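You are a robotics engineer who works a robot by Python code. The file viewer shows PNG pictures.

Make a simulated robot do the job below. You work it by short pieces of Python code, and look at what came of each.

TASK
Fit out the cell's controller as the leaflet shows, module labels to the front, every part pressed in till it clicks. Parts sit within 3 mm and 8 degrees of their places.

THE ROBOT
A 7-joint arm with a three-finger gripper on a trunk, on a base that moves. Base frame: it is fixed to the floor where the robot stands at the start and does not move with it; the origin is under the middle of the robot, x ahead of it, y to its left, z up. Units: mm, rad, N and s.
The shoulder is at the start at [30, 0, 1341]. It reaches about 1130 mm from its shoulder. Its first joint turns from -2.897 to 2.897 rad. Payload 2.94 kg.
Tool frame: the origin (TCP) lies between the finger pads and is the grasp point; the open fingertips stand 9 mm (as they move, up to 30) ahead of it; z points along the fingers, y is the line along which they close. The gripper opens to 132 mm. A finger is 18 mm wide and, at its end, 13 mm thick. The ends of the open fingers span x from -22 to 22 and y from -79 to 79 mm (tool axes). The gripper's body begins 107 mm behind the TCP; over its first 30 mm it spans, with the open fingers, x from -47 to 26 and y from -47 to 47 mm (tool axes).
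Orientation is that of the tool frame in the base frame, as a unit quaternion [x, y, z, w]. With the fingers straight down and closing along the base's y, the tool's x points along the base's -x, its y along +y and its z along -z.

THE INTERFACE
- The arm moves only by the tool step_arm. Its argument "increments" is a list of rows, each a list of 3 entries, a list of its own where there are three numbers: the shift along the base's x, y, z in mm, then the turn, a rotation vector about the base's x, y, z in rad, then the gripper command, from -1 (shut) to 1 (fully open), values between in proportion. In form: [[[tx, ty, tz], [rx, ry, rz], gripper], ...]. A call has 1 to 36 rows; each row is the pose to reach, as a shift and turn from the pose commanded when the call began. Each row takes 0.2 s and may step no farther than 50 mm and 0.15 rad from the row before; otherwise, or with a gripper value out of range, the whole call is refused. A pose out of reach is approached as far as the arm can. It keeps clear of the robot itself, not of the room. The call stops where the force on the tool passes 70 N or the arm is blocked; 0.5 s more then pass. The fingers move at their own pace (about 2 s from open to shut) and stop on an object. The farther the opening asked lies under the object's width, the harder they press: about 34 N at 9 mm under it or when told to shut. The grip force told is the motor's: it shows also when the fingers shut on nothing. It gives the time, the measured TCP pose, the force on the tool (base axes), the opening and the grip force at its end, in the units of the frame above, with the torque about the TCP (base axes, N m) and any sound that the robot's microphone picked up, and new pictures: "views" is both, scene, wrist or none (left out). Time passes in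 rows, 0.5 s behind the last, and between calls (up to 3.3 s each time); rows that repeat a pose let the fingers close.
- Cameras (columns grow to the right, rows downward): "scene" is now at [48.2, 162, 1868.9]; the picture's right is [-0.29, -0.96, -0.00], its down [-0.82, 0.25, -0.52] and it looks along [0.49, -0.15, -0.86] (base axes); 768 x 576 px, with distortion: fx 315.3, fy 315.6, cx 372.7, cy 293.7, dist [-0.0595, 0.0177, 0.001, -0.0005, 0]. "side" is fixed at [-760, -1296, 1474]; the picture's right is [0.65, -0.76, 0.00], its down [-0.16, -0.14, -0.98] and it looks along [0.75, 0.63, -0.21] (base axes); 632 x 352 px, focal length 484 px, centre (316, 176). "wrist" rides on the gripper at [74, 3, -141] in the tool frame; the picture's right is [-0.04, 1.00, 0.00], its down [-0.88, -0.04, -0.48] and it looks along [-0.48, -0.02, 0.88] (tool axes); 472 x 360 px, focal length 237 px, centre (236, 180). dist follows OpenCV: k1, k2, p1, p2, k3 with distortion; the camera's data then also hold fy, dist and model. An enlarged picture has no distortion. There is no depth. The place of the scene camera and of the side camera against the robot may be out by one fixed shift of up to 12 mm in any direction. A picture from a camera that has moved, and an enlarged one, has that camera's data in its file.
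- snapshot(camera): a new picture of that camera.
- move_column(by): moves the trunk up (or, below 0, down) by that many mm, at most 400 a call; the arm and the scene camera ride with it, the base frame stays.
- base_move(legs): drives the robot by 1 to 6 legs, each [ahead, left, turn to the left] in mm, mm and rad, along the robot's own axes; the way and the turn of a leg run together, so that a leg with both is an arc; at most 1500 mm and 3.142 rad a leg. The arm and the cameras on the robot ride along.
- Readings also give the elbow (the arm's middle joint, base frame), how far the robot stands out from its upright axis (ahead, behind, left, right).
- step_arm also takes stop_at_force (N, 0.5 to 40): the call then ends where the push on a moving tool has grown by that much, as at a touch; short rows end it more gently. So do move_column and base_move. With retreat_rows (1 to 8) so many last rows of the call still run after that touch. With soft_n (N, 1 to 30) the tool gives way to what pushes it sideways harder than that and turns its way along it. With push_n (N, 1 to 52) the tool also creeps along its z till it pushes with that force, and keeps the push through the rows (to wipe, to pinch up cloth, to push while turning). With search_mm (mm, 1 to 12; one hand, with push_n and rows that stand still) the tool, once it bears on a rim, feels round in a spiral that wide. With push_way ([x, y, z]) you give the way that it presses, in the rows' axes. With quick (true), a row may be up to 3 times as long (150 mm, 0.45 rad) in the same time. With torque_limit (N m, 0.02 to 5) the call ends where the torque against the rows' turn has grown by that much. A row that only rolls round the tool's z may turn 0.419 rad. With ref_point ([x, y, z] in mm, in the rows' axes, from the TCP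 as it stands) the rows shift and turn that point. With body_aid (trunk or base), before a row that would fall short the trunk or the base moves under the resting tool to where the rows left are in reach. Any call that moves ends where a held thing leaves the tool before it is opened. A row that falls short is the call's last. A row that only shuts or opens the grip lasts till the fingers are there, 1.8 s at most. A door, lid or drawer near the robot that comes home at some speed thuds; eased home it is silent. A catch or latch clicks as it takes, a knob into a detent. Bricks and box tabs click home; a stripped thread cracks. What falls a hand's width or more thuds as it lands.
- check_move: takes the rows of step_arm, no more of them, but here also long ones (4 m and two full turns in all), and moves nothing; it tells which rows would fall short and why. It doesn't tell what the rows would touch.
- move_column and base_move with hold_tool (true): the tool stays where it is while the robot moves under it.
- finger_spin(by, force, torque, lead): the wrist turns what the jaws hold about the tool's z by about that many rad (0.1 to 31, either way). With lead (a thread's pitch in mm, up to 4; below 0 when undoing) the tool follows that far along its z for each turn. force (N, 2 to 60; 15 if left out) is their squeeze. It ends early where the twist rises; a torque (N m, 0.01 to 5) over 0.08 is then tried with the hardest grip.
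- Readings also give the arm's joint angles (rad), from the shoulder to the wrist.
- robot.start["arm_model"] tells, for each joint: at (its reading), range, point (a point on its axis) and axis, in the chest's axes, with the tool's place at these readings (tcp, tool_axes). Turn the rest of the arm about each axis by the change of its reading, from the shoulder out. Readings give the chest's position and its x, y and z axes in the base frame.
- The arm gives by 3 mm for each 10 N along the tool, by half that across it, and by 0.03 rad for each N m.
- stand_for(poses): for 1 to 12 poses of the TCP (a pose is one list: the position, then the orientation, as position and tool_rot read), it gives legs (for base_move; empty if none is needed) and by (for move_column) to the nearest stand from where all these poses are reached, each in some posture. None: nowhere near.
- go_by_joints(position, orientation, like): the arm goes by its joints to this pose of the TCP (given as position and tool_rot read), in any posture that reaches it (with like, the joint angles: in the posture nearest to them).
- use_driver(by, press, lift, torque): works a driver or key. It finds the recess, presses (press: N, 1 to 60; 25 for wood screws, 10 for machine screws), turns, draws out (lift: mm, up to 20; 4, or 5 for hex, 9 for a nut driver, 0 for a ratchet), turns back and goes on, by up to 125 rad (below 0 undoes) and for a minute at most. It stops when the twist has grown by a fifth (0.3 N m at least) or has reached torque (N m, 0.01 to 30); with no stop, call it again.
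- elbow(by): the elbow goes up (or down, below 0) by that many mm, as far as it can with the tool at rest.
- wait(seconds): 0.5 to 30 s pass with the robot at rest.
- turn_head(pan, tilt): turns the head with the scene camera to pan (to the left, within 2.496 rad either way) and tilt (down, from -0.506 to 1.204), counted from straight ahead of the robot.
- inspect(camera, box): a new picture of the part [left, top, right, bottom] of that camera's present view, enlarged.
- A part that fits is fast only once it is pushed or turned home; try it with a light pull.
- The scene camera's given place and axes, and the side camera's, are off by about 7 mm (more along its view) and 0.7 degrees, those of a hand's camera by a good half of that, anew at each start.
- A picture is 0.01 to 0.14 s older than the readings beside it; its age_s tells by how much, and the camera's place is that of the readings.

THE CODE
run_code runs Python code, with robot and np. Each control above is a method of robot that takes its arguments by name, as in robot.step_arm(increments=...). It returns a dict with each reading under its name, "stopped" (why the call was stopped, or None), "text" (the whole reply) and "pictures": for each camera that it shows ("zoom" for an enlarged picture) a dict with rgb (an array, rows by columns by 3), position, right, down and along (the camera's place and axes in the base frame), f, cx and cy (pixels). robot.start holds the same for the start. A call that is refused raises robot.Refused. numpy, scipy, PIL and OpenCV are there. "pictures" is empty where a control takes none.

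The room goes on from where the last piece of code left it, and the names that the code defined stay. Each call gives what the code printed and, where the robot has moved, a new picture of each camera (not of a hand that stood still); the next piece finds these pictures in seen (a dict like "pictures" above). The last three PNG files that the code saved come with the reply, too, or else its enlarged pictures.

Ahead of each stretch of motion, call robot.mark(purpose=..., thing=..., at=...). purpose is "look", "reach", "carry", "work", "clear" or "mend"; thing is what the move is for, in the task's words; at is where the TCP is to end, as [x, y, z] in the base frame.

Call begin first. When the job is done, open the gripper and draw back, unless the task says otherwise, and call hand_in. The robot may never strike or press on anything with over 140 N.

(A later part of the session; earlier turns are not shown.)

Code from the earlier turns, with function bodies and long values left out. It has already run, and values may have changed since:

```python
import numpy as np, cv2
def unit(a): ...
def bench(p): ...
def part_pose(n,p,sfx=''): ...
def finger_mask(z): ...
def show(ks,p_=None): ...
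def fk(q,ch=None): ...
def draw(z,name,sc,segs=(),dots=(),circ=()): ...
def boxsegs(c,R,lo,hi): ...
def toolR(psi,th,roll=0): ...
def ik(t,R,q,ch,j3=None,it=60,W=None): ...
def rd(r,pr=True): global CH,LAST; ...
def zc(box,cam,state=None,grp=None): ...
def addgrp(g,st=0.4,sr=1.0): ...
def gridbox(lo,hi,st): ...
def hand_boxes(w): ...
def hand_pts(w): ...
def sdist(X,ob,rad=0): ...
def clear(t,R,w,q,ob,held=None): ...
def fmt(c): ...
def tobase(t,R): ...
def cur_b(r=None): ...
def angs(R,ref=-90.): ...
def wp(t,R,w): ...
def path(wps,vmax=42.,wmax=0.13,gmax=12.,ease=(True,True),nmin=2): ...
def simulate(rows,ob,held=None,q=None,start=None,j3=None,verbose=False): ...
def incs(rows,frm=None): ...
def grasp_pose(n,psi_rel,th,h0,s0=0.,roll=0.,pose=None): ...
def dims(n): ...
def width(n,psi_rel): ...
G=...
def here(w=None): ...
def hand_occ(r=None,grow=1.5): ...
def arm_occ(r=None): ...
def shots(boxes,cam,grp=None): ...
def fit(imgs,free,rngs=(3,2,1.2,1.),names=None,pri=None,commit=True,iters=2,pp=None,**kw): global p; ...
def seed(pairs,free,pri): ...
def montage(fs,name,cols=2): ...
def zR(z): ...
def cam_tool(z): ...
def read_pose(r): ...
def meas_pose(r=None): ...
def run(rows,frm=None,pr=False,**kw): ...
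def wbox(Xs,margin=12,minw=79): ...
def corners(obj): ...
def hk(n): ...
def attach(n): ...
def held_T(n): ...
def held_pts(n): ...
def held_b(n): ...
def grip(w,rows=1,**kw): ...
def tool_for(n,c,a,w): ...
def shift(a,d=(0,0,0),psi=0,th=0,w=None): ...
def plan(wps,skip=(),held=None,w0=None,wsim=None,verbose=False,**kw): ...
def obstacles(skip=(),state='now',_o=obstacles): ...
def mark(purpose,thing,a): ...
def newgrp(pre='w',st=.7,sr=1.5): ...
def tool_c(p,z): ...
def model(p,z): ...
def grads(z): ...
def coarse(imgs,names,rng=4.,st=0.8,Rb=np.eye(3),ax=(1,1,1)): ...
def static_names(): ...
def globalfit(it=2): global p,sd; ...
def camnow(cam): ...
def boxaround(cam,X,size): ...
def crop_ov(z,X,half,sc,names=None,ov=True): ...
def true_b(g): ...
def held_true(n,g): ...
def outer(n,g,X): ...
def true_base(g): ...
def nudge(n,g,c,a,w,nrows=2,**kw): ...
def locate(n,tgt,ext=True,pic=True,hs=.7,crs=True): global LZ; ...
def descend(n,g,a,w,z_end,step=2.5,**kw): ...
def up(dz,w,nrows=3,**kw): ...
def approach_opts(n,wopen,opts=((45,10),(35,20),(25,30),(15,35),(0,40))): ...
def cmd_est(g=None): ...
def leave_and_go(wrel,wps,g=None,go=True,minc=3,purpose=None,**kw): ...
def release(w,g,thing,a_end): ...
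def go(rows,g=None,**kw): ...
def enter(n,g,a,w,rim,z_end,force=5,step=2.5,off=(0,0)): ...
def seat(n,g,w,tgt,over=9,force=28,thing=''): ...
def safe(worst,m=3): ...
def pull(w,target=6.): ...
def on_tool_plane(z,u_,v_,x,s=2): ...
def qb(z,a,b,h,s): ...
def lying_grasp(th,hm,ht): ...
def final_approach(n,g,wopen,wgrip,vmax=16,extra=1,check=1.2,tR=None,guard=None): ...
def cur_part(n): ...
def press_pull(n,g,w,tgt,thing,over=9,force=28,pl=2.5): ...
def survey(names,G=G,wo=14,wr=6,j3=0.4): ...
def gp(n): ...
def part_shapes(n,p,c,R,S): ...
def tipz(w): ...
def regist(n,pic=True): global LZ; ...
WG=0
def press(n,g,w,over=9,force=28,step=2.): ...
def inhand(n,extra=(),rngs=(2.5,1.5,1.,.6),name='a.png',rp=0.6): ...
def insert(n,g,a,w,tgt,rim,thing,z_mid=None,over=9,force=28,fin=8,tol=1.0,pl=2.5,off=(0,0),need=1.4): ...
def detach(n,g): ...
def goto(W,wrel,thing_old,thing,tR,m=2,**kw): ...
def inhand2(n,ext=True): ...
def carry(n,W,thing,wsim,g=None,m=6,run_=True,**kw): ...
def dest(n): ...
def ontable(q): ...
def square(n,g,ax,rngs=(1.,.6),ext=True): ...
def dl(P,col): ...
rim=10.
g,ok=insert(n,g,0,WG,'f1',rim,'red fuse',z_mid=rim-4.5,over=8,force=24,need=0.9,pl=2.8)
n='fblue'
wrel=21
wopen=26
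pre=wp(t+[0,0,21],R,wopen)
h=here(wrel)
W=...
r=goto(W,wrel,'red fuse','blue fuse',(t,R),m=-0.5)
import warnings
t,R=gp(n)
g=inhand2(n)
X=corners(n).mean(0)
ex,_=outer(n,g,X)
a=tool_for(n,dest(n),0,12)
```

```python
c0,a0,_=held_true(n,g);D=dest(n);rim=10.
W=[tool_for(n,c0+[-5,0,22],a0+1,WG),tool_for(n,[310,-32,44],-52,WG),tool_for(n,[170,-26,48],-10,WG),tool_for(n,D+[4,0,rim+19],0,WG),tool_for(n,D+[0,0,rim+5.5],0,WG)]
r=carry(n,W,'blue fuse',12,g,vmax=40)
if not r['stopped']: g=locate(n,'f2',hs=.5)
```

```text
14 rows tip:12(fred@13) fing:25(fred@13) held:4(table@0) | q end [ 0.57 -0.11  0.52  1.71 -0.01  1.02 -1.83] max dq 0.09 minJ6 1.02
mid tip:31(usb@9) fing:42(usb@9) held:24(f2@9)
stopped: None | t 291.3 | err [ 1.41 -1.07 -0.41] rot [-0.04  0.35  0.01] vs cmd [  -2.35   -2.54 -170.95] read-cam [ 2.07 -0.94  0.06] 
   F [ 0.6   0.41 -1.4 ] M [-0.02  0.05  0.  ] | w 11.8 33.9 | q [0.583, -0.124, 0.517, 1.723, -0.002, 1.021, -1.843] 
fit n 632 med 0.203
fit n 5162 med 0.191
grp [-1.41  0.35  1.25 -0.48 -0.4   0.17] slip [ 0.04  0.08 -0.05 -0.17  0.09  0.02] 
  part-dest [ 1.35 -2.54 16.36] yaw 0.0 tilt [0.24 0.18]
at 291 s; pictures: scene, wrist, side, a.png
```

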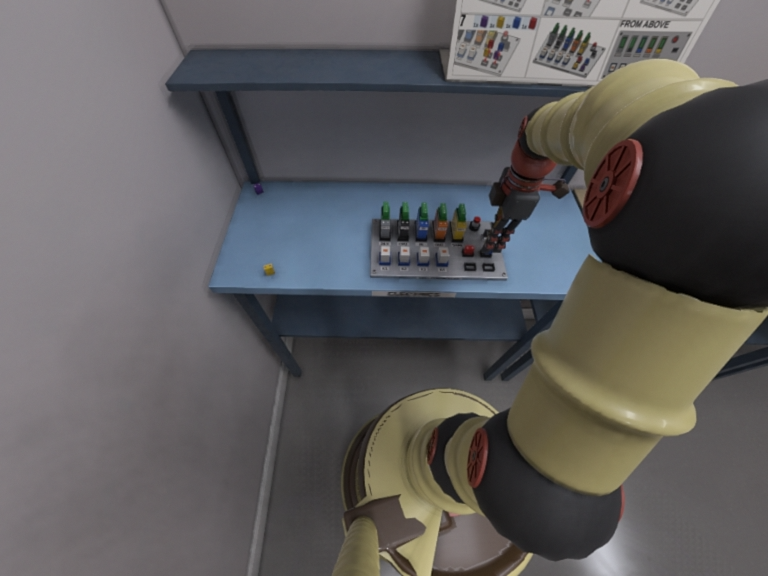

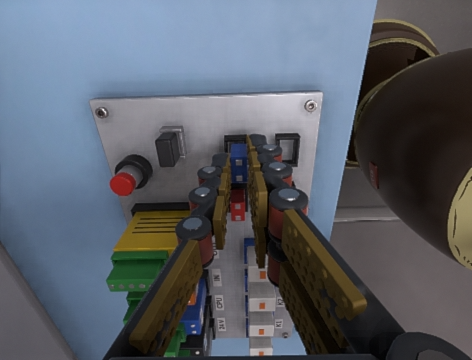

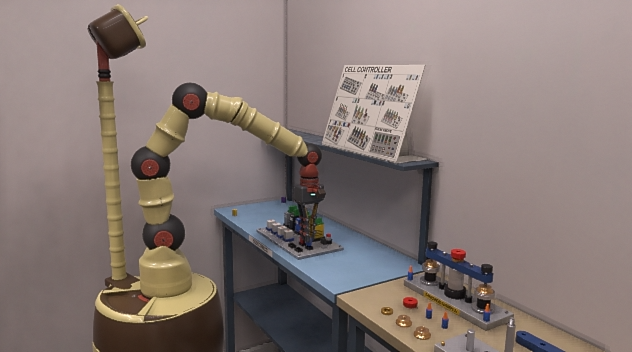

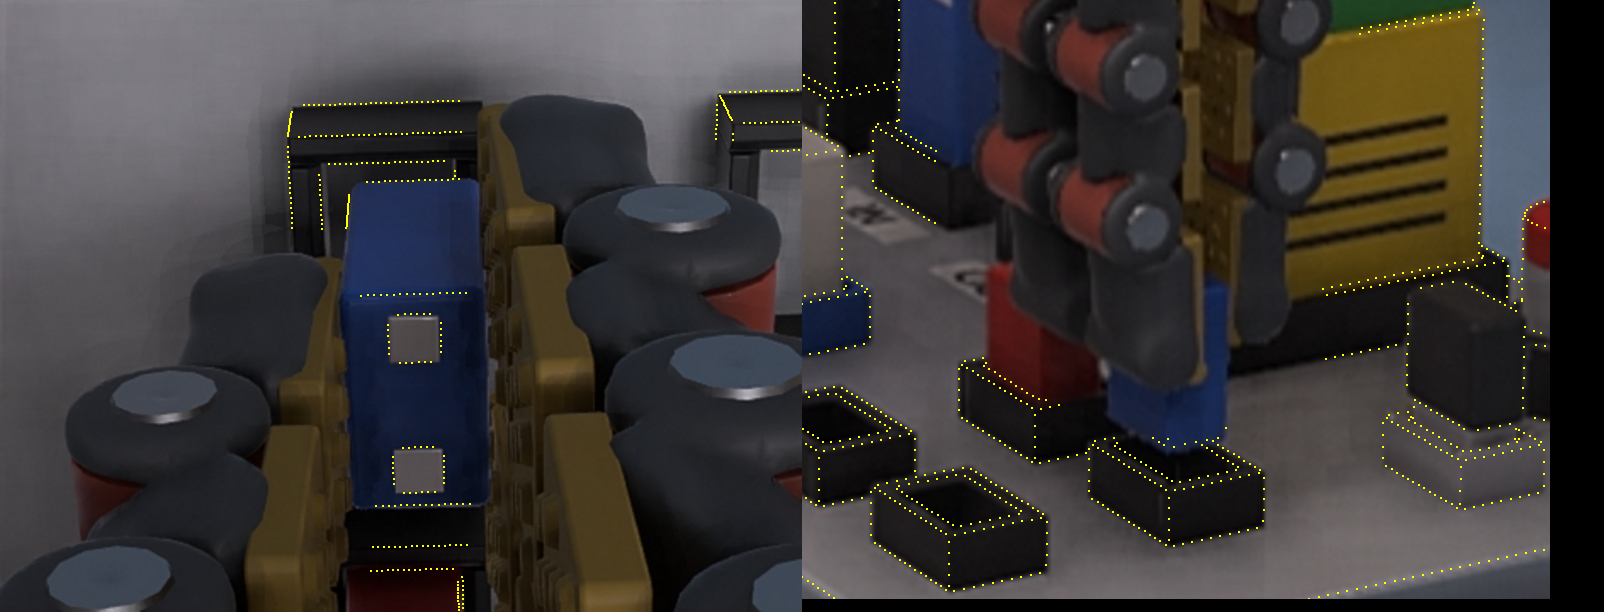

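```python
g,ok=insert(n,g,0,WG,'f2',rim,'blue fuse',z_mid=rim-4.5,over=8,force=24,need=0.9,pl=2.3);print(ok)
```

```text
stopped: None | t 292.9 | err [1.13 1.61 1.44] rot [-0.39 -0.28 -0.11] vs cmd [  -1.08   -2.31 -168.28] read-cam [-0.04 -0.25 -0.14] 
   F [ 5.04 -4.13  2.9 ] M [-0.15 -0.21  0.  ] | w 11.8 33.2 | q [0.571, -0.112, 0.525, 1.721, -0.014, 1.004, -1.822] 
fit n 564 med 0.187
fit n 5011 med 0.184
grp [-0.84  1.31  0.48 -0.22 -0.75  0.2 ] slip [ 0.04 -0.08  0.02  0.08  0.   -0.07] 
  part-dest [0.39 0.32 7.41] yaw -0.03 tilt [-0.28  0.26]
press -14.2 [-0. -0.] None t 294.7 moved -7.5 F [ 2.6  -5.04 19.3 ] M [-0.11 -0.06 -0.03] w 11.8 34.2 HEARD snap
fit n 534 med 0.168
fit n 4970 med 0.188
grp [-1.3   0.8   0.21  0.07  0.13 -0.36] slip [-0.    0.02  0.02  0.01  0.02 -0.02] 
  part-dest [0.42 0.23 0.5 ] yaw -0.01 tilt [-0.33 -0.05]
up 10.3 None t 295.5 moved 0.1 F [ 5.37 -1.92 -1.9 ] M [-0.04 -0.18 -0.02] w 11.8 34.1 
fit n 530 med 0.187
fit n 4973 med 0.196
grp [-0.5   1.   -0.96 -0.85 -0.97  0.21] slip [-0.02 -0.    0.01  0.    0.02 -0.02] 
  part-dest [0.38 0.2  0.61] yaw 0.02 tilt [-0.27  0.14]
True
at 296 s; pictures: scene, wrist, side, a.png
```

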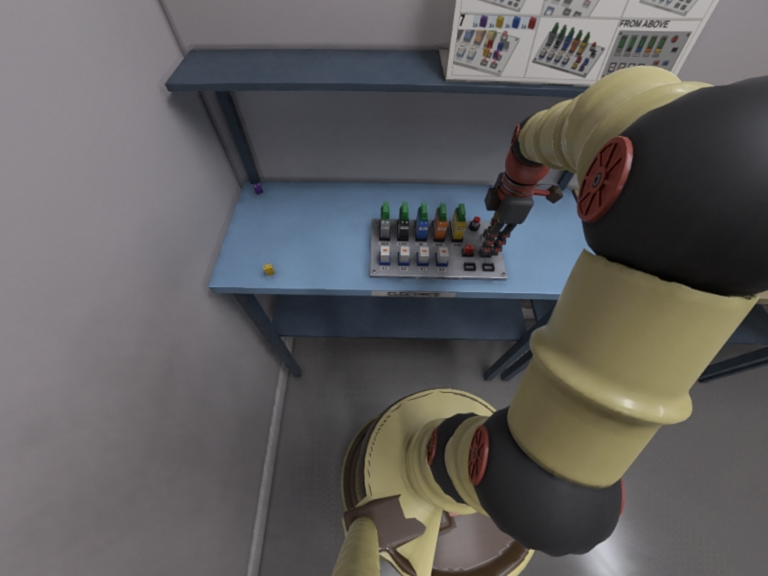

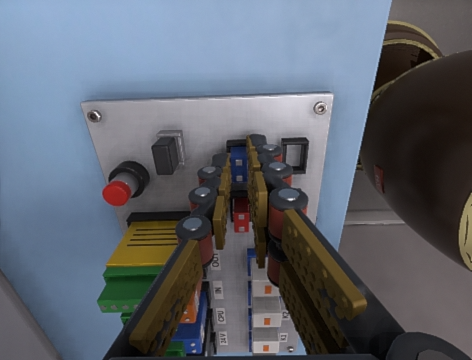

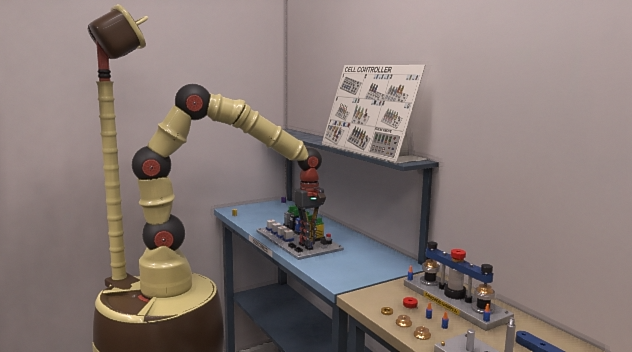

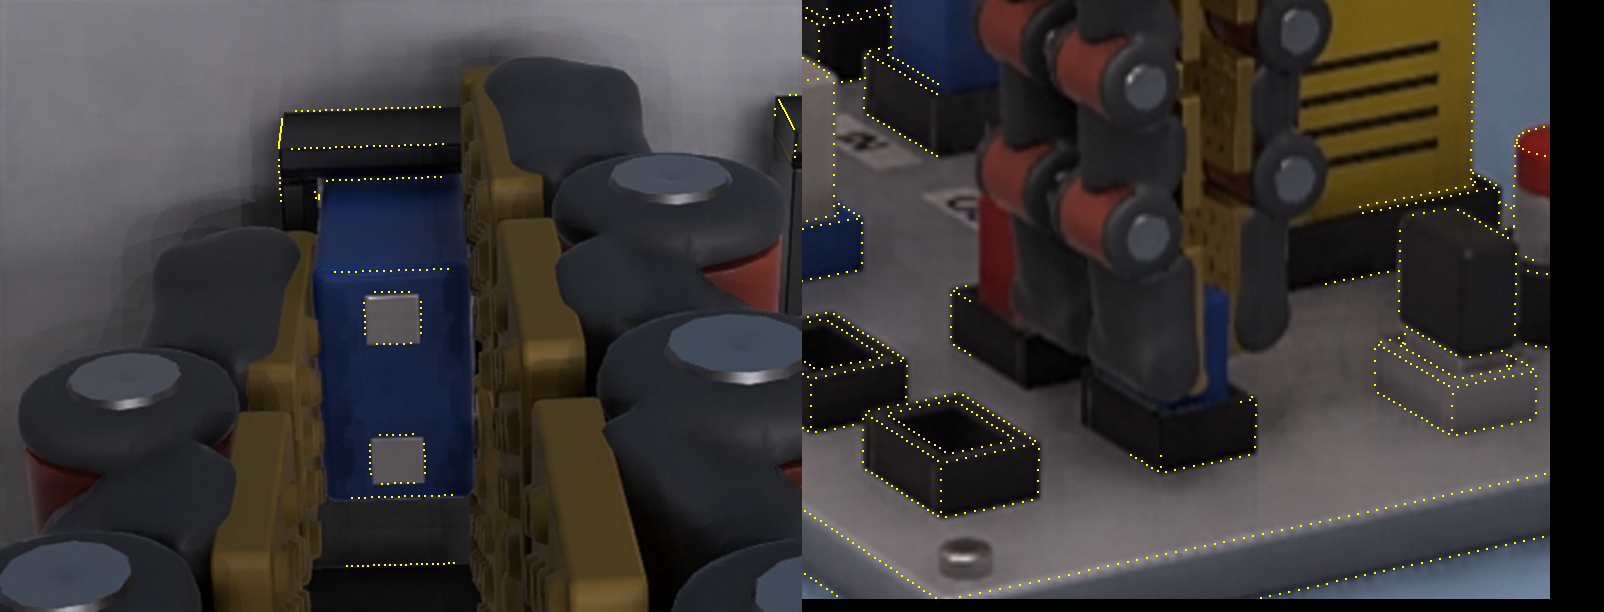

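```python
detach(n,g);n='fyel';G[n]=(0,0,14,0,0);survey([n])
t,R=gp(n);d=np.r_[unit(angs(R)[0]),0];wrel=21;wopen=26
pre=wp(t+[0,0,21],R,wopen)
h=here(wrel);print(h,pre)
W=[shift(h,[-1,0,26]),np.array([60,-40,100,2,0,0,22]),np.array([-150,-66,100,10,0,0,25]),np.array([-370,-82,86,20,0,0,wopen]),pre]
r=goto(W,wrel,'blue fuse','yellow fuse',(t,R))
if not r['stopped']: g=regist(n);print(true_b(g)[0],angs(true_b(g)[1]),pre)
```

```text
fyel (0, 0, 14, 0, 0) pick 21 [-0.47  0.17  0.4   1.55  0.    1.02 -1.15]  tip 13.1 tip:13(table) fing:35(table)
fyel (0, 0, 14, 0, 0) put  0 [ 0.51 -0.14  0.4   1.94  0.    0.94 -1.76]  tip 4.1 tip:4(f3) fing:14(fred)
[119.89 -21.86  56.75   0.23  -0.59  -0.15  21.  ] [-406.22  -83.2    65.06   21.26   -0.      0.     26.  ]
17 rows tip:4(fblue@0) fing:13(fblue@0) | q end [-0.47  0.11  0.47  1.48  0.    1.08 -1.15] max dq 0.09 minJ6 1.01
mid tip:12(fyel@13) fing:30(yellow@0)
grip None 297.4 w 20.9 0.0 F [-0.03  0.41  0.  ] M [0.   0.02 0.03] 
stopped: None | t 301.7 | err [-1.79  2.08 -0.2 ] rot [0.   0.2  0.03] vs cmd [  -3.11   -1.55 -185.04] read-cam [-0.6   0.59  1.06] 
   F [-0.31  0.32  0.8 ] M [0.02 0.03 0.01] | w 25.6 0.1 | q [-0.471, 0.112, 0.461, 1.492, 0.003, 1.072, -1.155] 
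fit n 98 med 0.072
fit n 352 med 0.095
grp [-0.89  1.61  0.16  0.16 -0.1   0.16] part moved [ 0.15  0.17 -0.5 ]
[-409.28  -82.47   65.03] (np.float64(21.30122916096036), np.float64(0.1928175244913823), np.float64(0.08102960758715283)) [-406.22  -83.2    65.06   21.26   -0.      0.     26.  ]
at 302 s; pictures: scene, wrist, side, a.png
```

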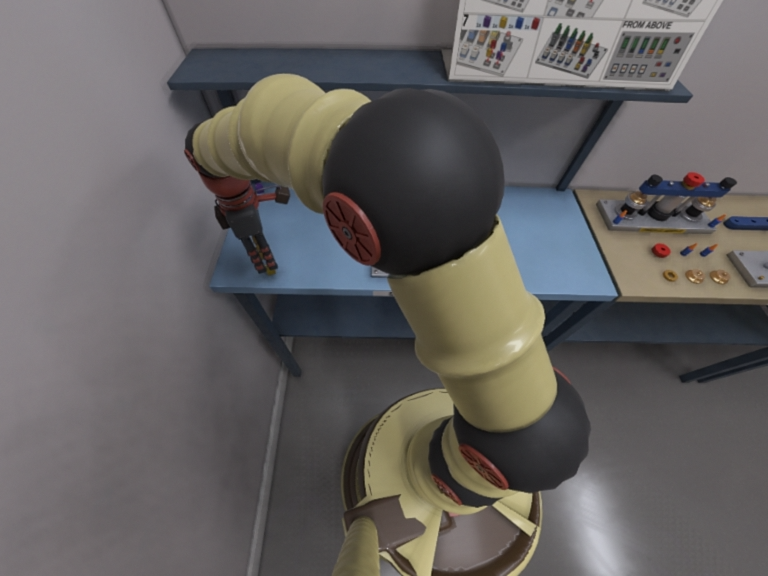

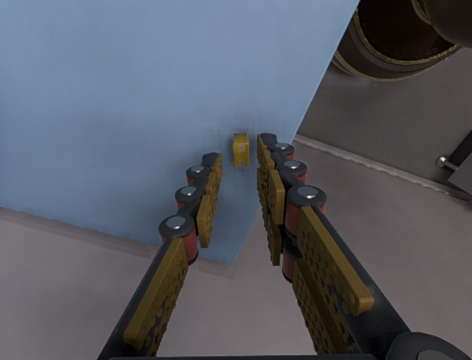

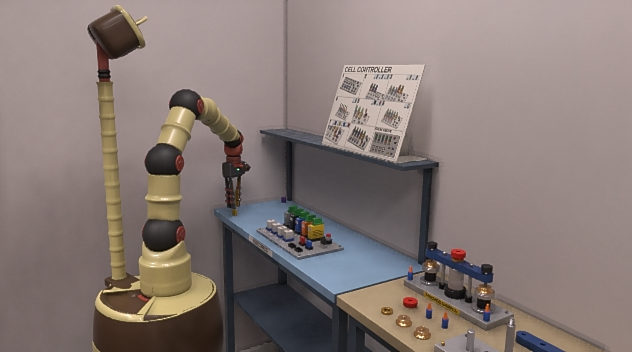

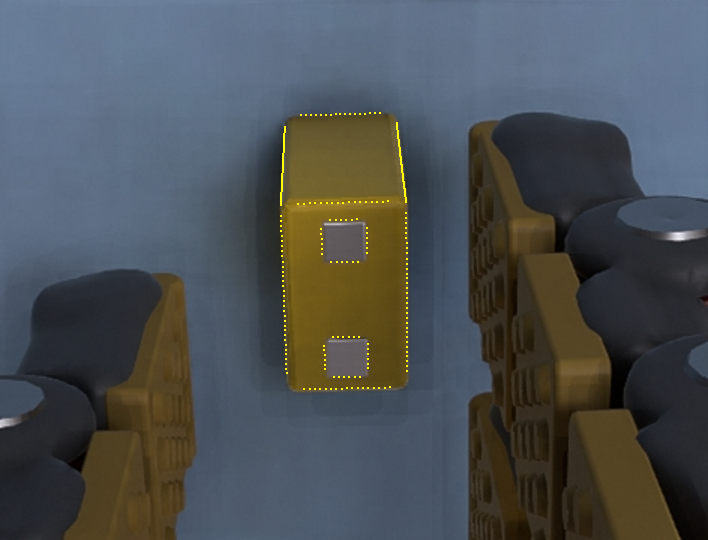

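```python
t,R=gp(n)
final_approach(n,g,wopen,WG,vmax=12)
g=inhand2(n);print(held_true(n,g), angs(true_b(g)[1]), true_b(g)[0]-t)
X=corners(n).mean(0);ex,_=outer(n,g,X);crop_ov(ex[1],X,110,3.4).save('b.png')
a=tool_for(n,dest(n),0,12);print(a,clear(a[:3],toolR(*a[3:6]),12,np.array([.51,-.14,.4,1.94,0,.94,-1.76]),obstacles())['tip'])
```

```text
final 4 tip:6(fyel@1) fing:10(fyel@3)
stopped: None | t 304.1 | err [1.95 1.14 0.56] rot [-0.01  0.09  0.1 ] vs cmd [  -2.43   -1.77 -184.31] read-cam [ 0.5  -0.36  0.09] 
   F [-0.57  0.13 -0.3 ] M [-0.02 -0.01  0.02] | w 11.9 33.7 | q [-0.468, 0.113, 0.482, 1.511, 0.002, 1.03, -1.152] {'mean force': [-0.09, -0.17, 0.35]}
fit n 48 med 0.065
in hand [-1.07 -0.26 44.5   0.31  0.05 -0.15] change [ 0.3  -0.69 -0.12  0.31  0.05 -0.15] sd [0.61 0.22 1.28 0.47 0.51 0.55] 
   bench (array([-405.27,  -82.03,    0.12]), np.float64(20.90919013738829), array([ 0.06, -0.31]))
fit n 0 med nan
fit n 189 med 0.087
grp [ 0.1  -0.01  0.03 -0.05  0.22 -0.02] in hand [-1.12 -0.03 44.64] was [-1.07 -0.26 44.5 ] moved on bench [0.83 0.82 0.59]
(array([-405.24,  -82.21,   -0.  ]), np.float64(21.351625173108165), array([-0., -0.])) (np.float64(20.862280688313547), np.float64(0.07906882459272187), np.float64(0.012827183298056951)) [1.95 1.21 0.59]
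[ 76.43 -64.81  56.64  -0.49   0.08   0.01  12.  ] (np.float64(4.626186214659382), 'f3')
at 304 s; pictures: scene, wrist, side, a.png, b.png
```

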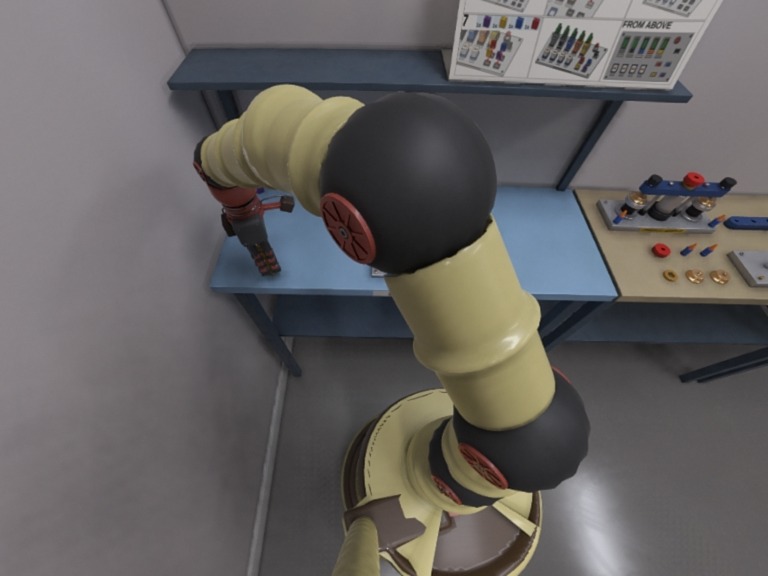

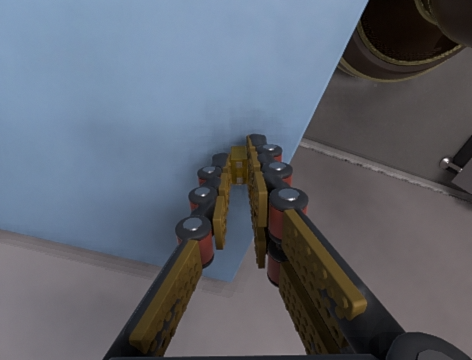

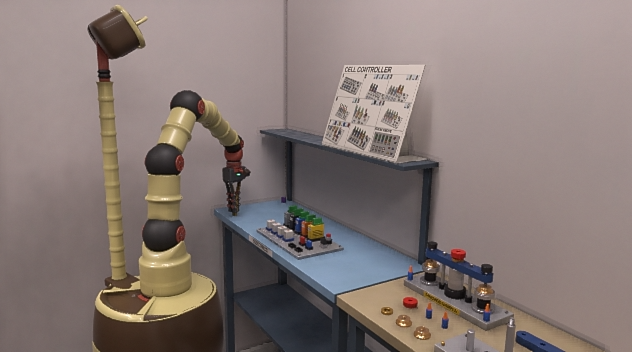

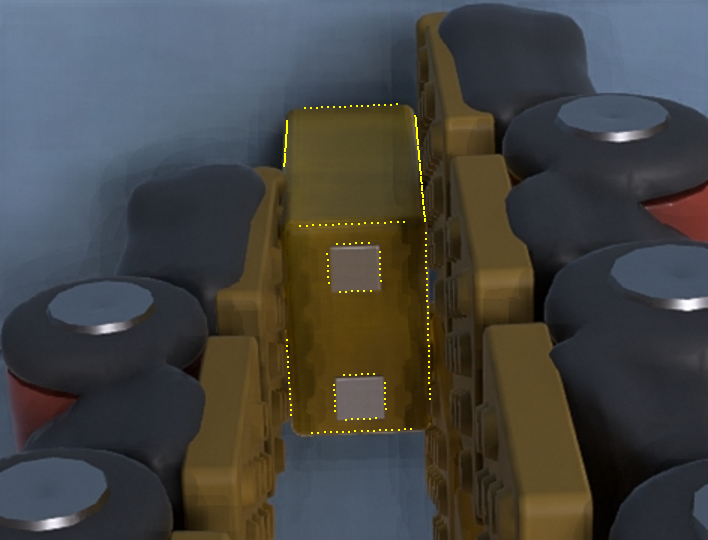

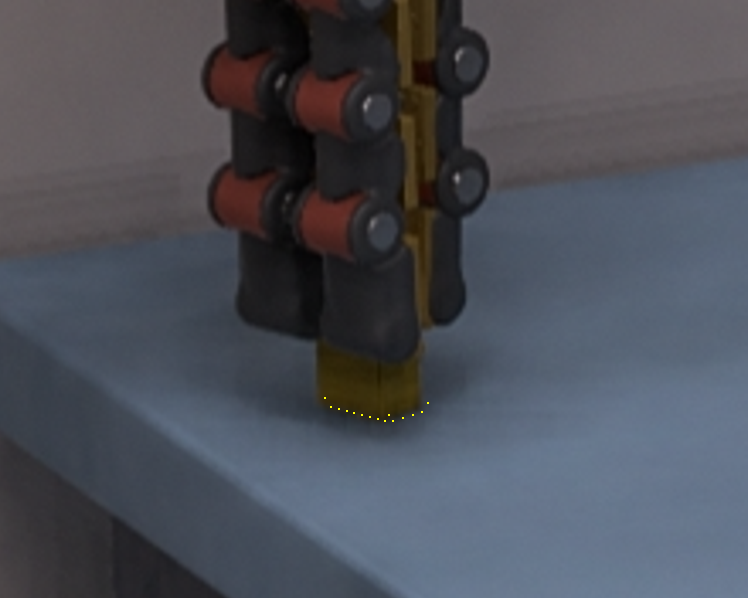

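```python
c0,a0,_=held_true(n,g);D=dest(n);rim=10.
W=[tool_for(n,c0+[6,0,22],a0-.5,WG),tool_for(n,[-320,-82,52],17,WG),tool_for(n,[-140,-78,64],9,WG),tool_for(n,[40,-70,60],1,WG),tool_for(n,D+[-2,0,rim+21],0,WG),tool_for(n,D+[0,0,rim+5.5],0,WG)]
r=carry(n,W,'yellow fuse',12,g,vmax=42)
if not r['stopped']: g=locate(n,'f3',hs=.5)
```

```text
16 rows tip:17(fred@15) fing:27(fred@15) held:4(table@0) | q end [ 0.52 -0.22  0.53  1.84  0.01  1.   -1.77] max dq 0.09 minJ6 1.0
mid tip:27(r4@10) fing:49(r4@11) held:14(r4@10)
stopped: None | t 308.4 | err [-0.79 -2.4   0.93] rot [0.07 0.2  0.13] vs cmd [  -3.22   -4.1  -183.35] read-cam [-1.3   1.69 -2.07] 
   F [-0.54  0.35 -0.6 ] M [-0.01 -0.03  0.01] | w 11.9 33.8 | q [0.51, -0.234, 0.517, 1.854, 0.007, 1.004, -1.763] 
fit n 1368 med 0.161
fit n 5946 med 0.186
grp [ 0.6  -0.27 -0.57  2.34 -0.18  0.54] slip [-0.01 -0.07  0.21  0.2   0.14  0.03] 
  part-dest [-1.31 -1.76 15.84] yaw 0.13 tilt [ 0.19 -0.23]
at 308 s; pictures: scene, wrist, side, a.png
```

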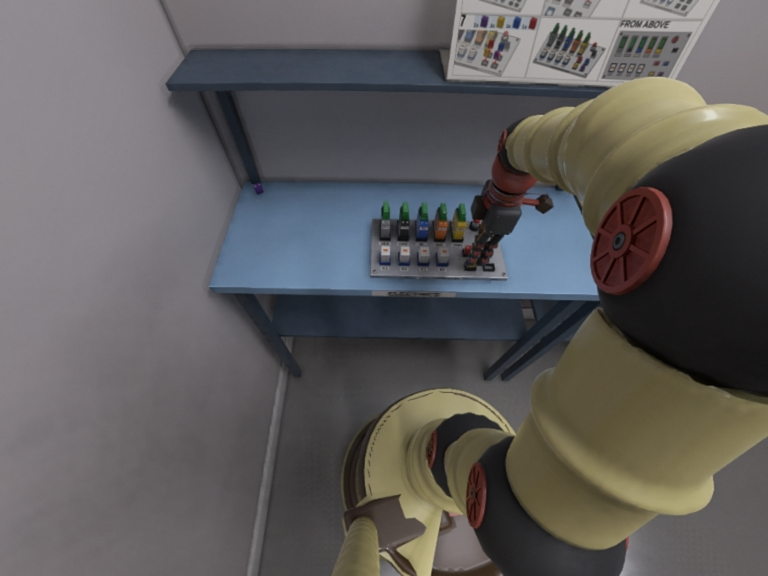

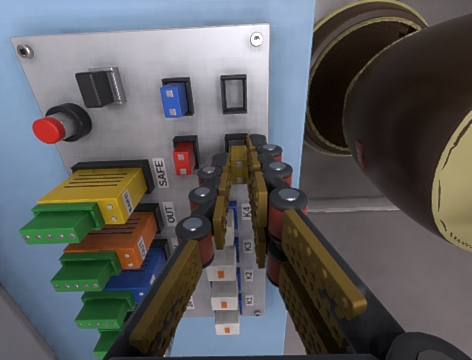

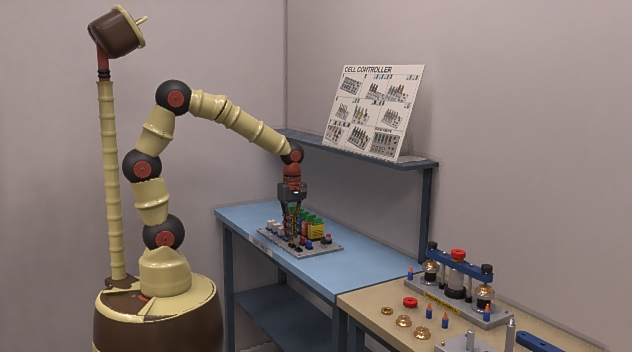

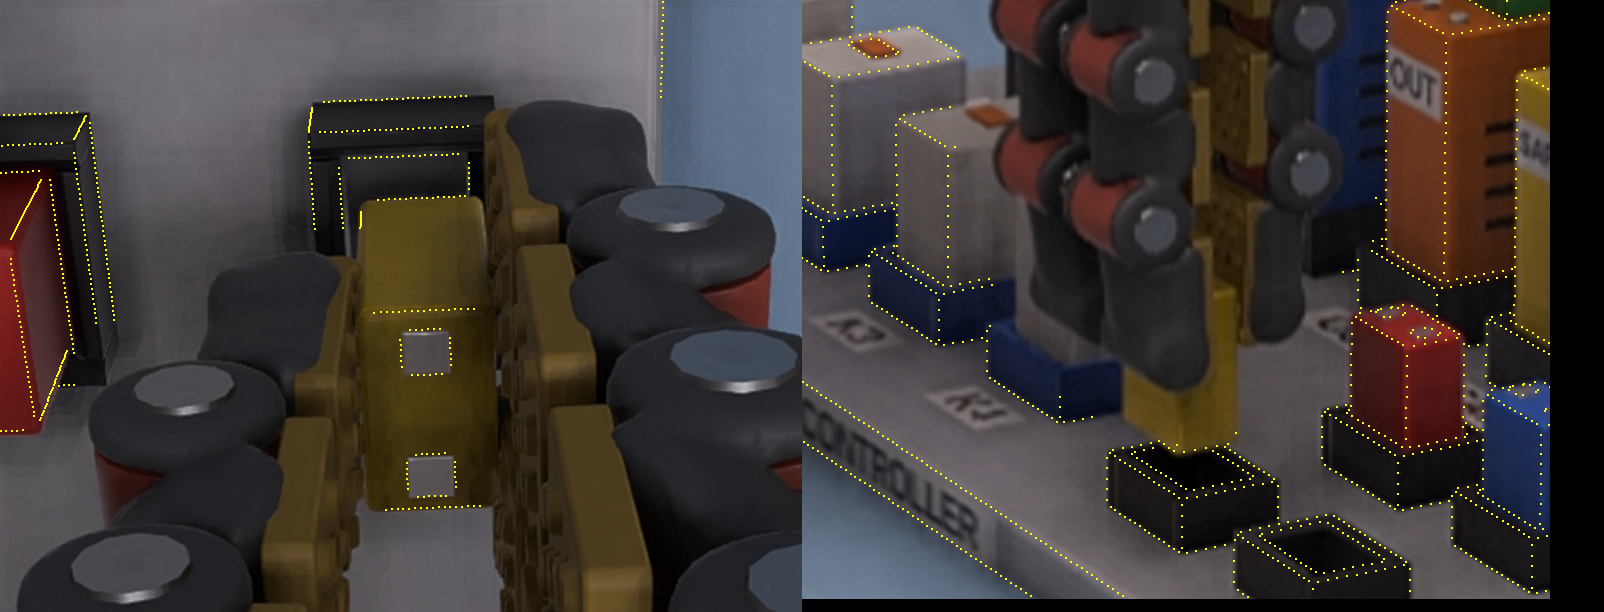

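```python
g,ok=insert(n,g,0,WG,'f3',rim,'yellow fuse',z_mid=rim-4.5,over=8,force=24,need=0.9,pl=3,off=(.2,0));print(ok)
```

```text
stopped: None | t 309.7 | err [-0.42  0.9   0.05] rot [-0.2  -0.45 -0.29] vs cmd [  -3.89   -2.66 -183.7 ] read-cam [ 0.39 -0.28  0.22] 
   F [ 0.78 -2.69  4.6 ] M [-0.14 -0.06 -0.02] | w 11.9 34.0 | q [0.506, -0.218, 0.525, 1.85, -0.003, 0.988, -1.747] 
fit n 1215 med 0.162
fit n 5546 med 0.188
grp [-1.21 -0.33  0.99  2.65 -1.36 -0.77] slip [-0.01  0.03 -0.01  0.02 -0.01  0.04] 
  part-dest [ 0.26 -0.18  6.76] yaw -0.38 tilt [-0.27  0.16]
press -12.8 [-0.  0.] None t 311.3 moved -4.9 F [-1.42 -5.94 17.1 ] M [-0.26  0.08  0.  ] w 11.9 34.0 HEARD snap
fit n 1154 med 0.154
fit n 5438 med 0.183
grp [-2.35 -0.78 -0.55  1.64 -0.15  0.65] slip [-0.01  0.   -0.01  0.   -0.01  0.04] 
  part-dest [ 0.26 -0.17  0.05] yaw -0.41 tilt [-0.17  0.13]
up 11 None t 312.1 moved 0.2 F [ 0.81 -2.79 -4.2 ] M [-0.13  0.01 -0.02] w 11.9 33.8 
fit n 1147 med 0.155
fit n 5344 med 0.187
grp [-1.95  1.04 -0.05  2.72  0.64  1.26] slip [ 0.01 -0.03 -0.   -0.01 -0.02  0.04] 
  part-dest [ 0.24 -0.18  0.06] yaw -0.44 tilt [-0.29  0.37]
True
at 312 s; pictures: scene, wrist, side, a.png
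```

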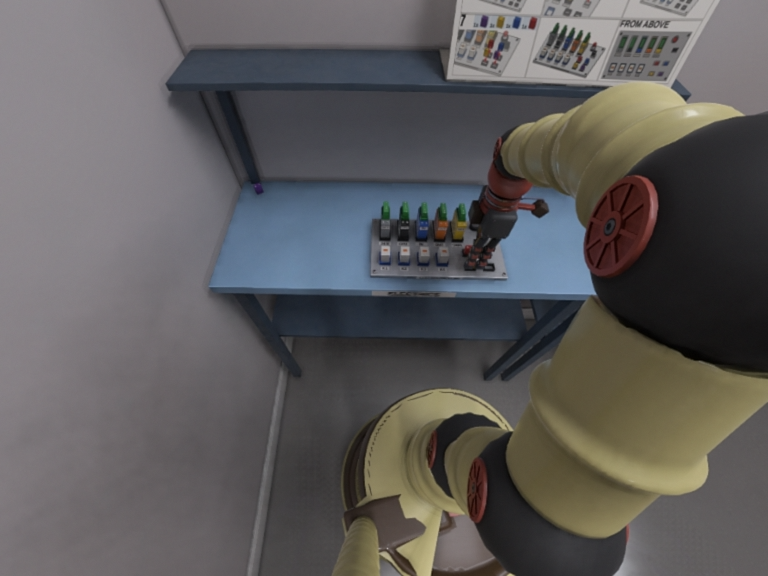

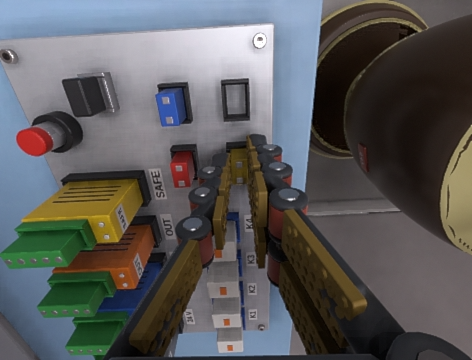

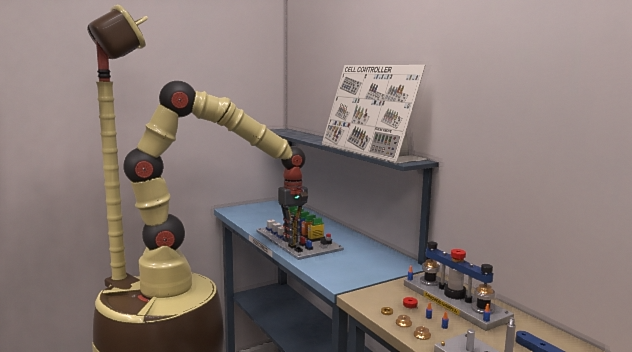

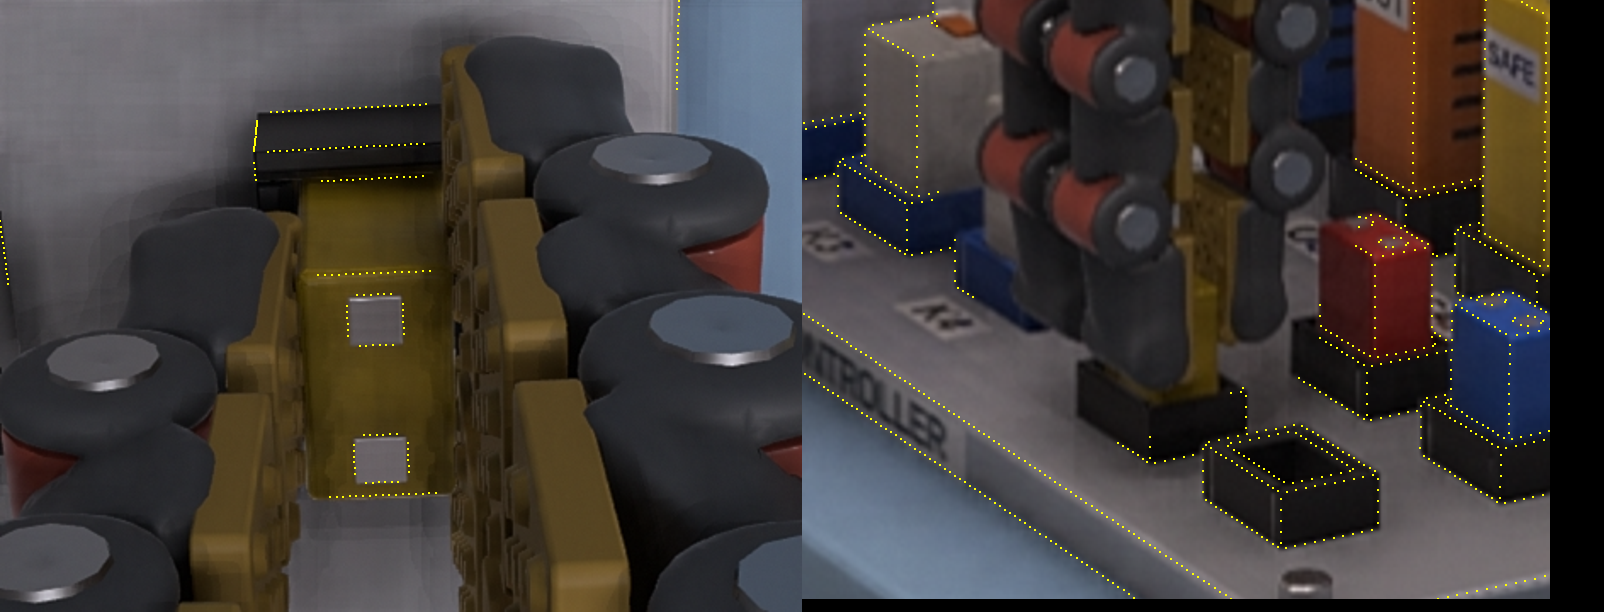

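```python
detach(n,g);n='fpur';G[n]=(-90,30.5,18.4,-2,0);survey([n])
t,R=gp(n);d=np.r_[unit(angs(R)[0]),0];wrel=21;wopen=33
h=here(wrel);print(h,wp(t,R,wopen))
pre=shift(wp(t+d*24+[0,0,14],R,wopen),th=2)
W=[shift(h,[-1,0,27]),np.array([20,-62,103,-3,2,0,23]),np.array([-160,-42,104,-20,12,0,28]),np.array([-330,40,90,-42,26,0,wopen]),np.array([-440,125,70,-51,32,0,wopen]),pre]
rows,worst=plan(W,w0=wrel,verbose=True)
print('  mid',fmt(simulate(rows[2:],obstacles())[0]))
print(fmt(simulate(np.linspace(pre,wp(t,R,wopen),8),obstacles(),q=np.array([-.29,.4,.45,1.2,.04,.6,-.07]))[0]))
print(robot.check_move(increments=incs(np.vstack([rows,wp(t,R,wopen)]),cmd_est(None)))['text'])
```

```text
fpur (-90, 30.5, 18.4, -2, 0) pick -52 [-0.3   0.47  0.4   1.15  0.04  0.59 -0.07]  tip 6.9 tip:7(table) fing:25(table) body:57(postL) wrist:16(shelf) arm:23(shelf)
fpur (-90, 30.5, 18.4, -2, 0) put  -90 [ 0.76 -0.37  0.4   2.29  0.6   0.4  -0.94]  tip 1.9 tip:2(f4) fing:12(fyel)
[ 77.28 -62.14  56.77  -0.86  -0.25  -0.47  21.  ] [-485.38  188.27   44.82  -52.46   30.5     0.     33.  ]
0 [ 77.18 -62.14  65.85  -0.86  -0.25  -0.47  21.  ] [ 0.51 -0.21  0.52  1.84 -0.    1.   -1.74] tip:2(fyel) fing:17(fred)
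1 [ 72.35 -62.14  89.29  -0.97  -0.12  -0.43  21.13] [ 0.5  -0.22  0.5   1.82 -0.    1.05 -1.74] tip:19(fyel) fing:41(fred)
2 [ 36.5  -62.06 101.37  -2.27   1.29  -0.07  22.44] [ 0.43 -0.24  0.48  1.83  0.03  1.07 -1.66] tip:24(r4) fing:46(r4)
3 [ -2.95 -61.47 103.28  -4.37   3.07   0.    23.71] [ 0.36 -0.25  0.48  1.83  0.06  1.07 -1.57] tip:24(r4) fing:46(r4)
4 [-42.41 -58.83 103.63  -7.54   5.04   0.    24.83] [ 0.29 -0.24  0.48  1.83  0.1   1.06 -1.46] tip:24(r3) fing:46(r3)
5 [-81.72 -54.48 103.85 -11.4    7.19   0.    25.88] [ 0.22 -0.24  0.48  1.83  0.14  1.04 -1.34] tip:24(r2) fing:46(r2)
6 [-120.86  -48.79  103.96  -15.65    9.49    0.     26.92] [ 0.15 -0.23  0.49  1.82  0.18  1.   -1.22] tip:24(r1) fing:41(grey)
7 [-159.83  -42.03  104.    -19.98   11.99    0.     28.  ] [ 0.08 -0.22  0.49  1.8   0.22  0.96 -1.1 ] tip:24(r1) fing:38(grey)
8 [-197.88  -31.45  103.03  -24.62   14.86    0.     29.26] [ 0.02 -0.2   0.49  1.78  0.25  0.9  -0.98] tip:50(grey) fing:47(grey)
9 [-234.11  -15.81  100.56  -29.61   18.01    0.     30.64] [-0.03 -0.17  0.5   1.76  0.28  0.83 -0.87] 
10 [-268.8     2.86   97.17  -34.51   21.14    0.     31.87] [-0.08 -0.13  0.51  1.73  0.29  0.74 -0.75] 
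11 [-302.56   23.1    93.29  -38.95   24.01    0.     32.74] [-0.13 -0.09  0.51  1.69  0.29  0.66 -0.64] tip:56(table)
12 [-336.07   43.73   89.26  -42.59   26.39    0.     33.  ] [-0.18 -0.03  0.51  1.64  0.26  0.6  -0.51] tip:52(table)
13 [-369.     65.13   84.58  -45.64   28.51    0.     33.  ] [-0.22  0.04  0.5   1.58  0.22  0.54 -0.39] tip:47(table)
14 [-400.51   88.37   79.01  -48.28   30.38    0.     33.  ] [-0.26  0.11  0.49  1.51  0.16  0.5  -0.28] tip:41(table) fing:60(table)
15 [-429.72  114.23   72.64  -50.38   31.71    0.     33.  ] [-0.28  0.2   0.47  1.43  0.11  0.49 -0.17] tip:35(table) fing:53(table)
16 [-453.82  142.41   65.67  -51.74   32.3     0.     33.  ] [-0.29  0.29  0.45  1.34  0.07  0.5  -0.11] tip:28(table) fing:46(table) wrist:41(shelf)
17 [-466.64  162.23   60.61  -52.32   32.48    0.     33.  ] [-0.29  0.36  0.43  1.28  0.05  0.51 -0.08] tip:19(fpur) fing:41(table) wrist:29(shelf) arm:46(shelf)
18 [-470.76  169.24   58.82  -52.46   32.5     0.     33.  ] [-0.29  0.38  0.42  1.25  0.05  0.52 -0.08] tip:14(fpur) fing:35(fpur) wrist:24(shelf) arm:41(shelf)
19 rows tip:2(fyel@0) fing:13(fyel@0) wrist:24(shelf@18) arm:41(shelf@18) | q end [-0.29  0.38  0.42  1.25  0.05  0.52 -0.08] max dq 0.12 minJ6 0.49
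  mid tip:14(fpur@16) fing:35(fpur@16) wrist:24(shelf@16) arm:41(shelf@16)
tip:7(fpur@7) fing:12(fpur@7) body:57(postL@7) wrist:16(shelf@7) arm:24(shelf@7)
every row is in reach
at 312 s; pictures: scene, wrist, side
```

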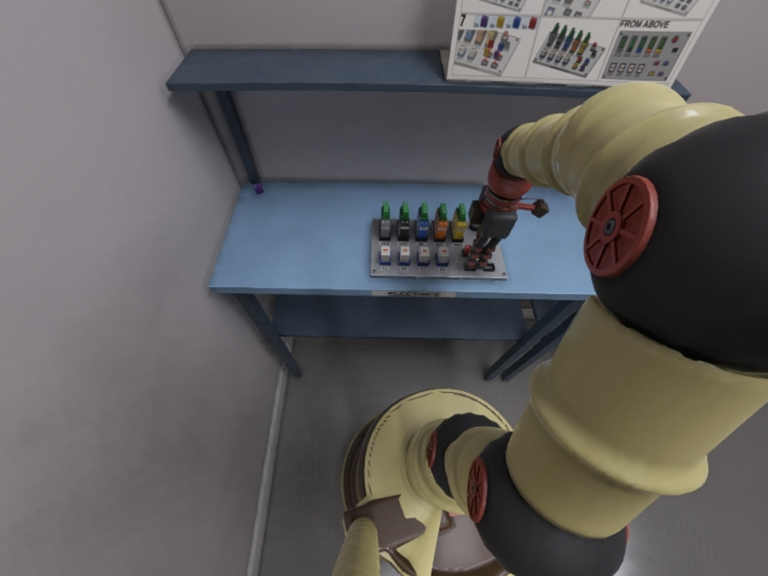

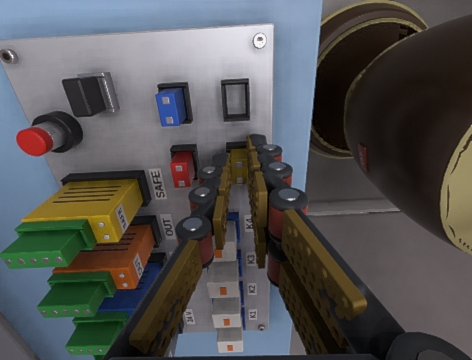

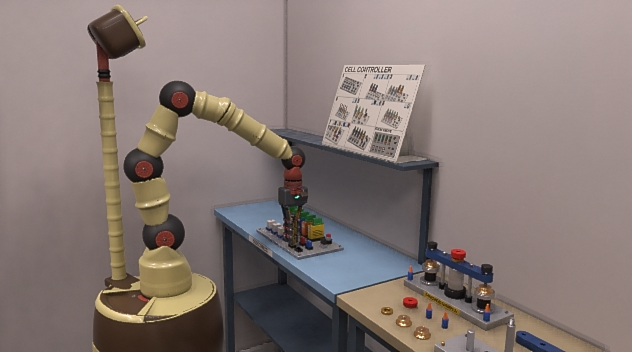

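```python
pre=shift(wp(t+d*24+[0,0,11],R,wopen),th=2);W[-1]=pre;W[-2]=np.array([-440,125,67,-51,32,0,wopen])
r=goto(W,wrel,'yellow fuse','purple fuse',(t,R),m=1)
if not r['stopped']: g=regist(n);print(true_b(g)[0],angs(true_b(g)[1]),pre)
```

```text
19 rows tip:2(fyel@0) fing:13(fyel@0) wrist:26(shelf@18) arm:42(shelf@18) | q end [-0.29  0.38  0.43  1.25  0.05  0.51 -0.08] max dq 0.12 minJ6 0.48
mid tip:17(fpur@15) fing:38(table@15) wrist:30(shelf@15) arm:47(shelf@15)
grip None 313.3 w 21.1 0.0 F [-0.26 -0.5   0.1 ] M [-0.03 -0.01 -0.01] 
stopped: None | t 318.3 | err [-0.87  1.19  1.92] rot [ 0.41 -0.3   0.11] vs cmd [  -3.83   -1.08 -197.49] read-cam [ 0.91 -1.06 -0.13] 
   F [-0.47  0.16 -0.4 ] M [0.01 0.03 0.  ] | w 32.1 0.0 | q [-0.298, 0.361, 0.431, 1.267, 0.033, 0.508, -0.07] 
fit n 102 med 0.102
fit n 444 med 0.119
grp [-0.88  0.16 -0.07 -0.08  0.08  0.09] part moved [-0.02  0.11 -0.18]
[-471.5   169.54   57.65] (np.float64(-52.03384450101595), np.float64(32.64039514363276), np.float64(0.5815635556294336)) [-470.76  169.24   55.82  -52.46   32.5     0.     33.  ]
at 318 s; pictures: scene, wrist, side, a.png
```

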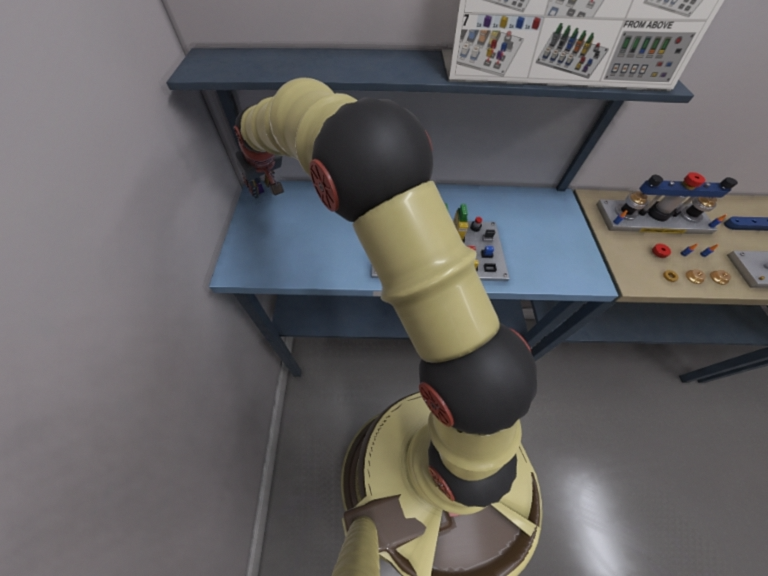

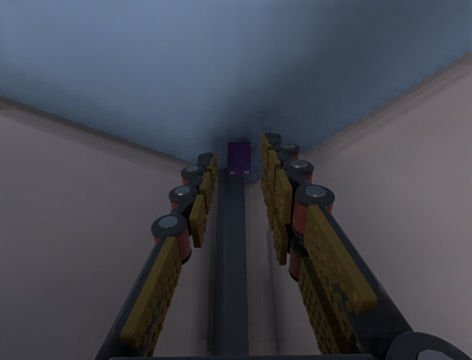

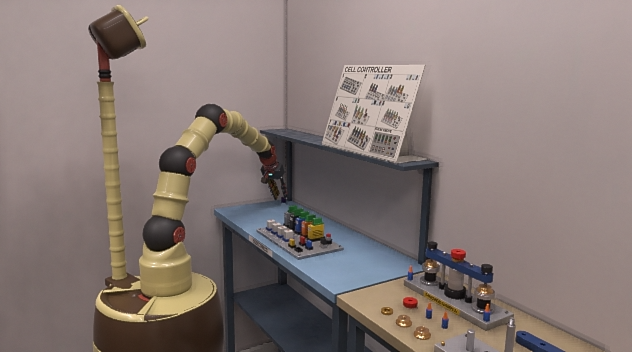

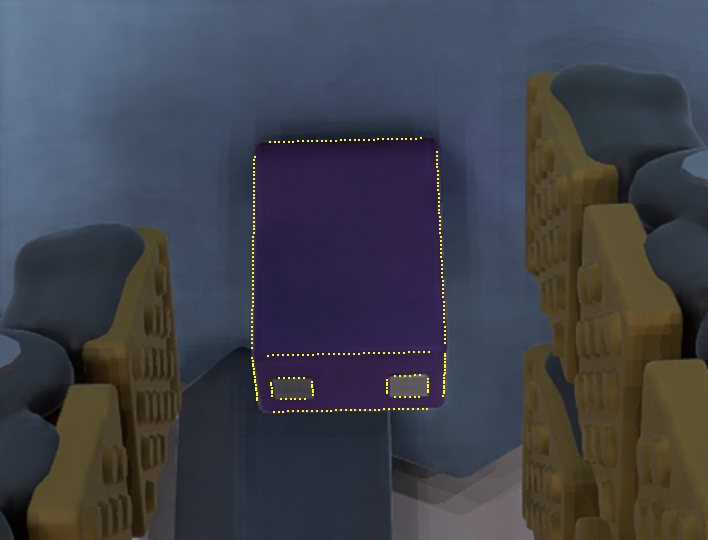

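```python
t,R=gp(n);t0,R0=true_b(g);a0=wp(t0,R0,wopen);a1=wp(t+d*.5+[0,0,.7],R,30)
rows=path([a0,a1],vmax=10);worst,_=simulate(rows,obstacles(),start=a0);print(len(rows),fmt(worst))
r=run(rows,frm=true_base(g))
g=regist(n);t,R=gp(n);t0,R0=true_b(g);e=t0-t
print('tool-target',e,'along d',e@d,'across',e@R[:,1],np.array(angs(R0))-angs(R))
X=corners(n).mean(0);ex,_=outer(n,g,X);montage([crop_ov(ex[1],X,70,5),crop_ov(ex[0],X,70,5)],'b.png')
```

```text
5 tip:5(fpur@3) fing:12(fpur@4) body:57(postL@4) wrist:16(shelf@4) arm:23(shelf@4)
stopped: None | t 320.2 | err [ 1.51 -0.16 -1.86] rot [-0.16 -0.08  0.01] vs cmd [  -2.19   -2.14 -199.43] read-cam [1.54 3.   1.65] 
   F [0.   0.32 0.4 ] M [-0.01  0.01 -0.02] | w 30.5 0.1 | q [-0.297, 0.454, 0.396, 1.176, 0.037, 0.581, -0.063] 
fit n 102 med 0.119
fit n 461 med 0.123
grp [ 0.26  0.06  1.2   0.02 -0.07 -0.01] part moved [ 0.02 -0.03  0.01]
tool-target [ 1.65 -0.3   0.05] along d 1.240744426706985 across -1.1339153936607702 [-0.02 -0.17 -0.04]
at 320 s; pictures: scene, wrist, side, a.png, b.png
```

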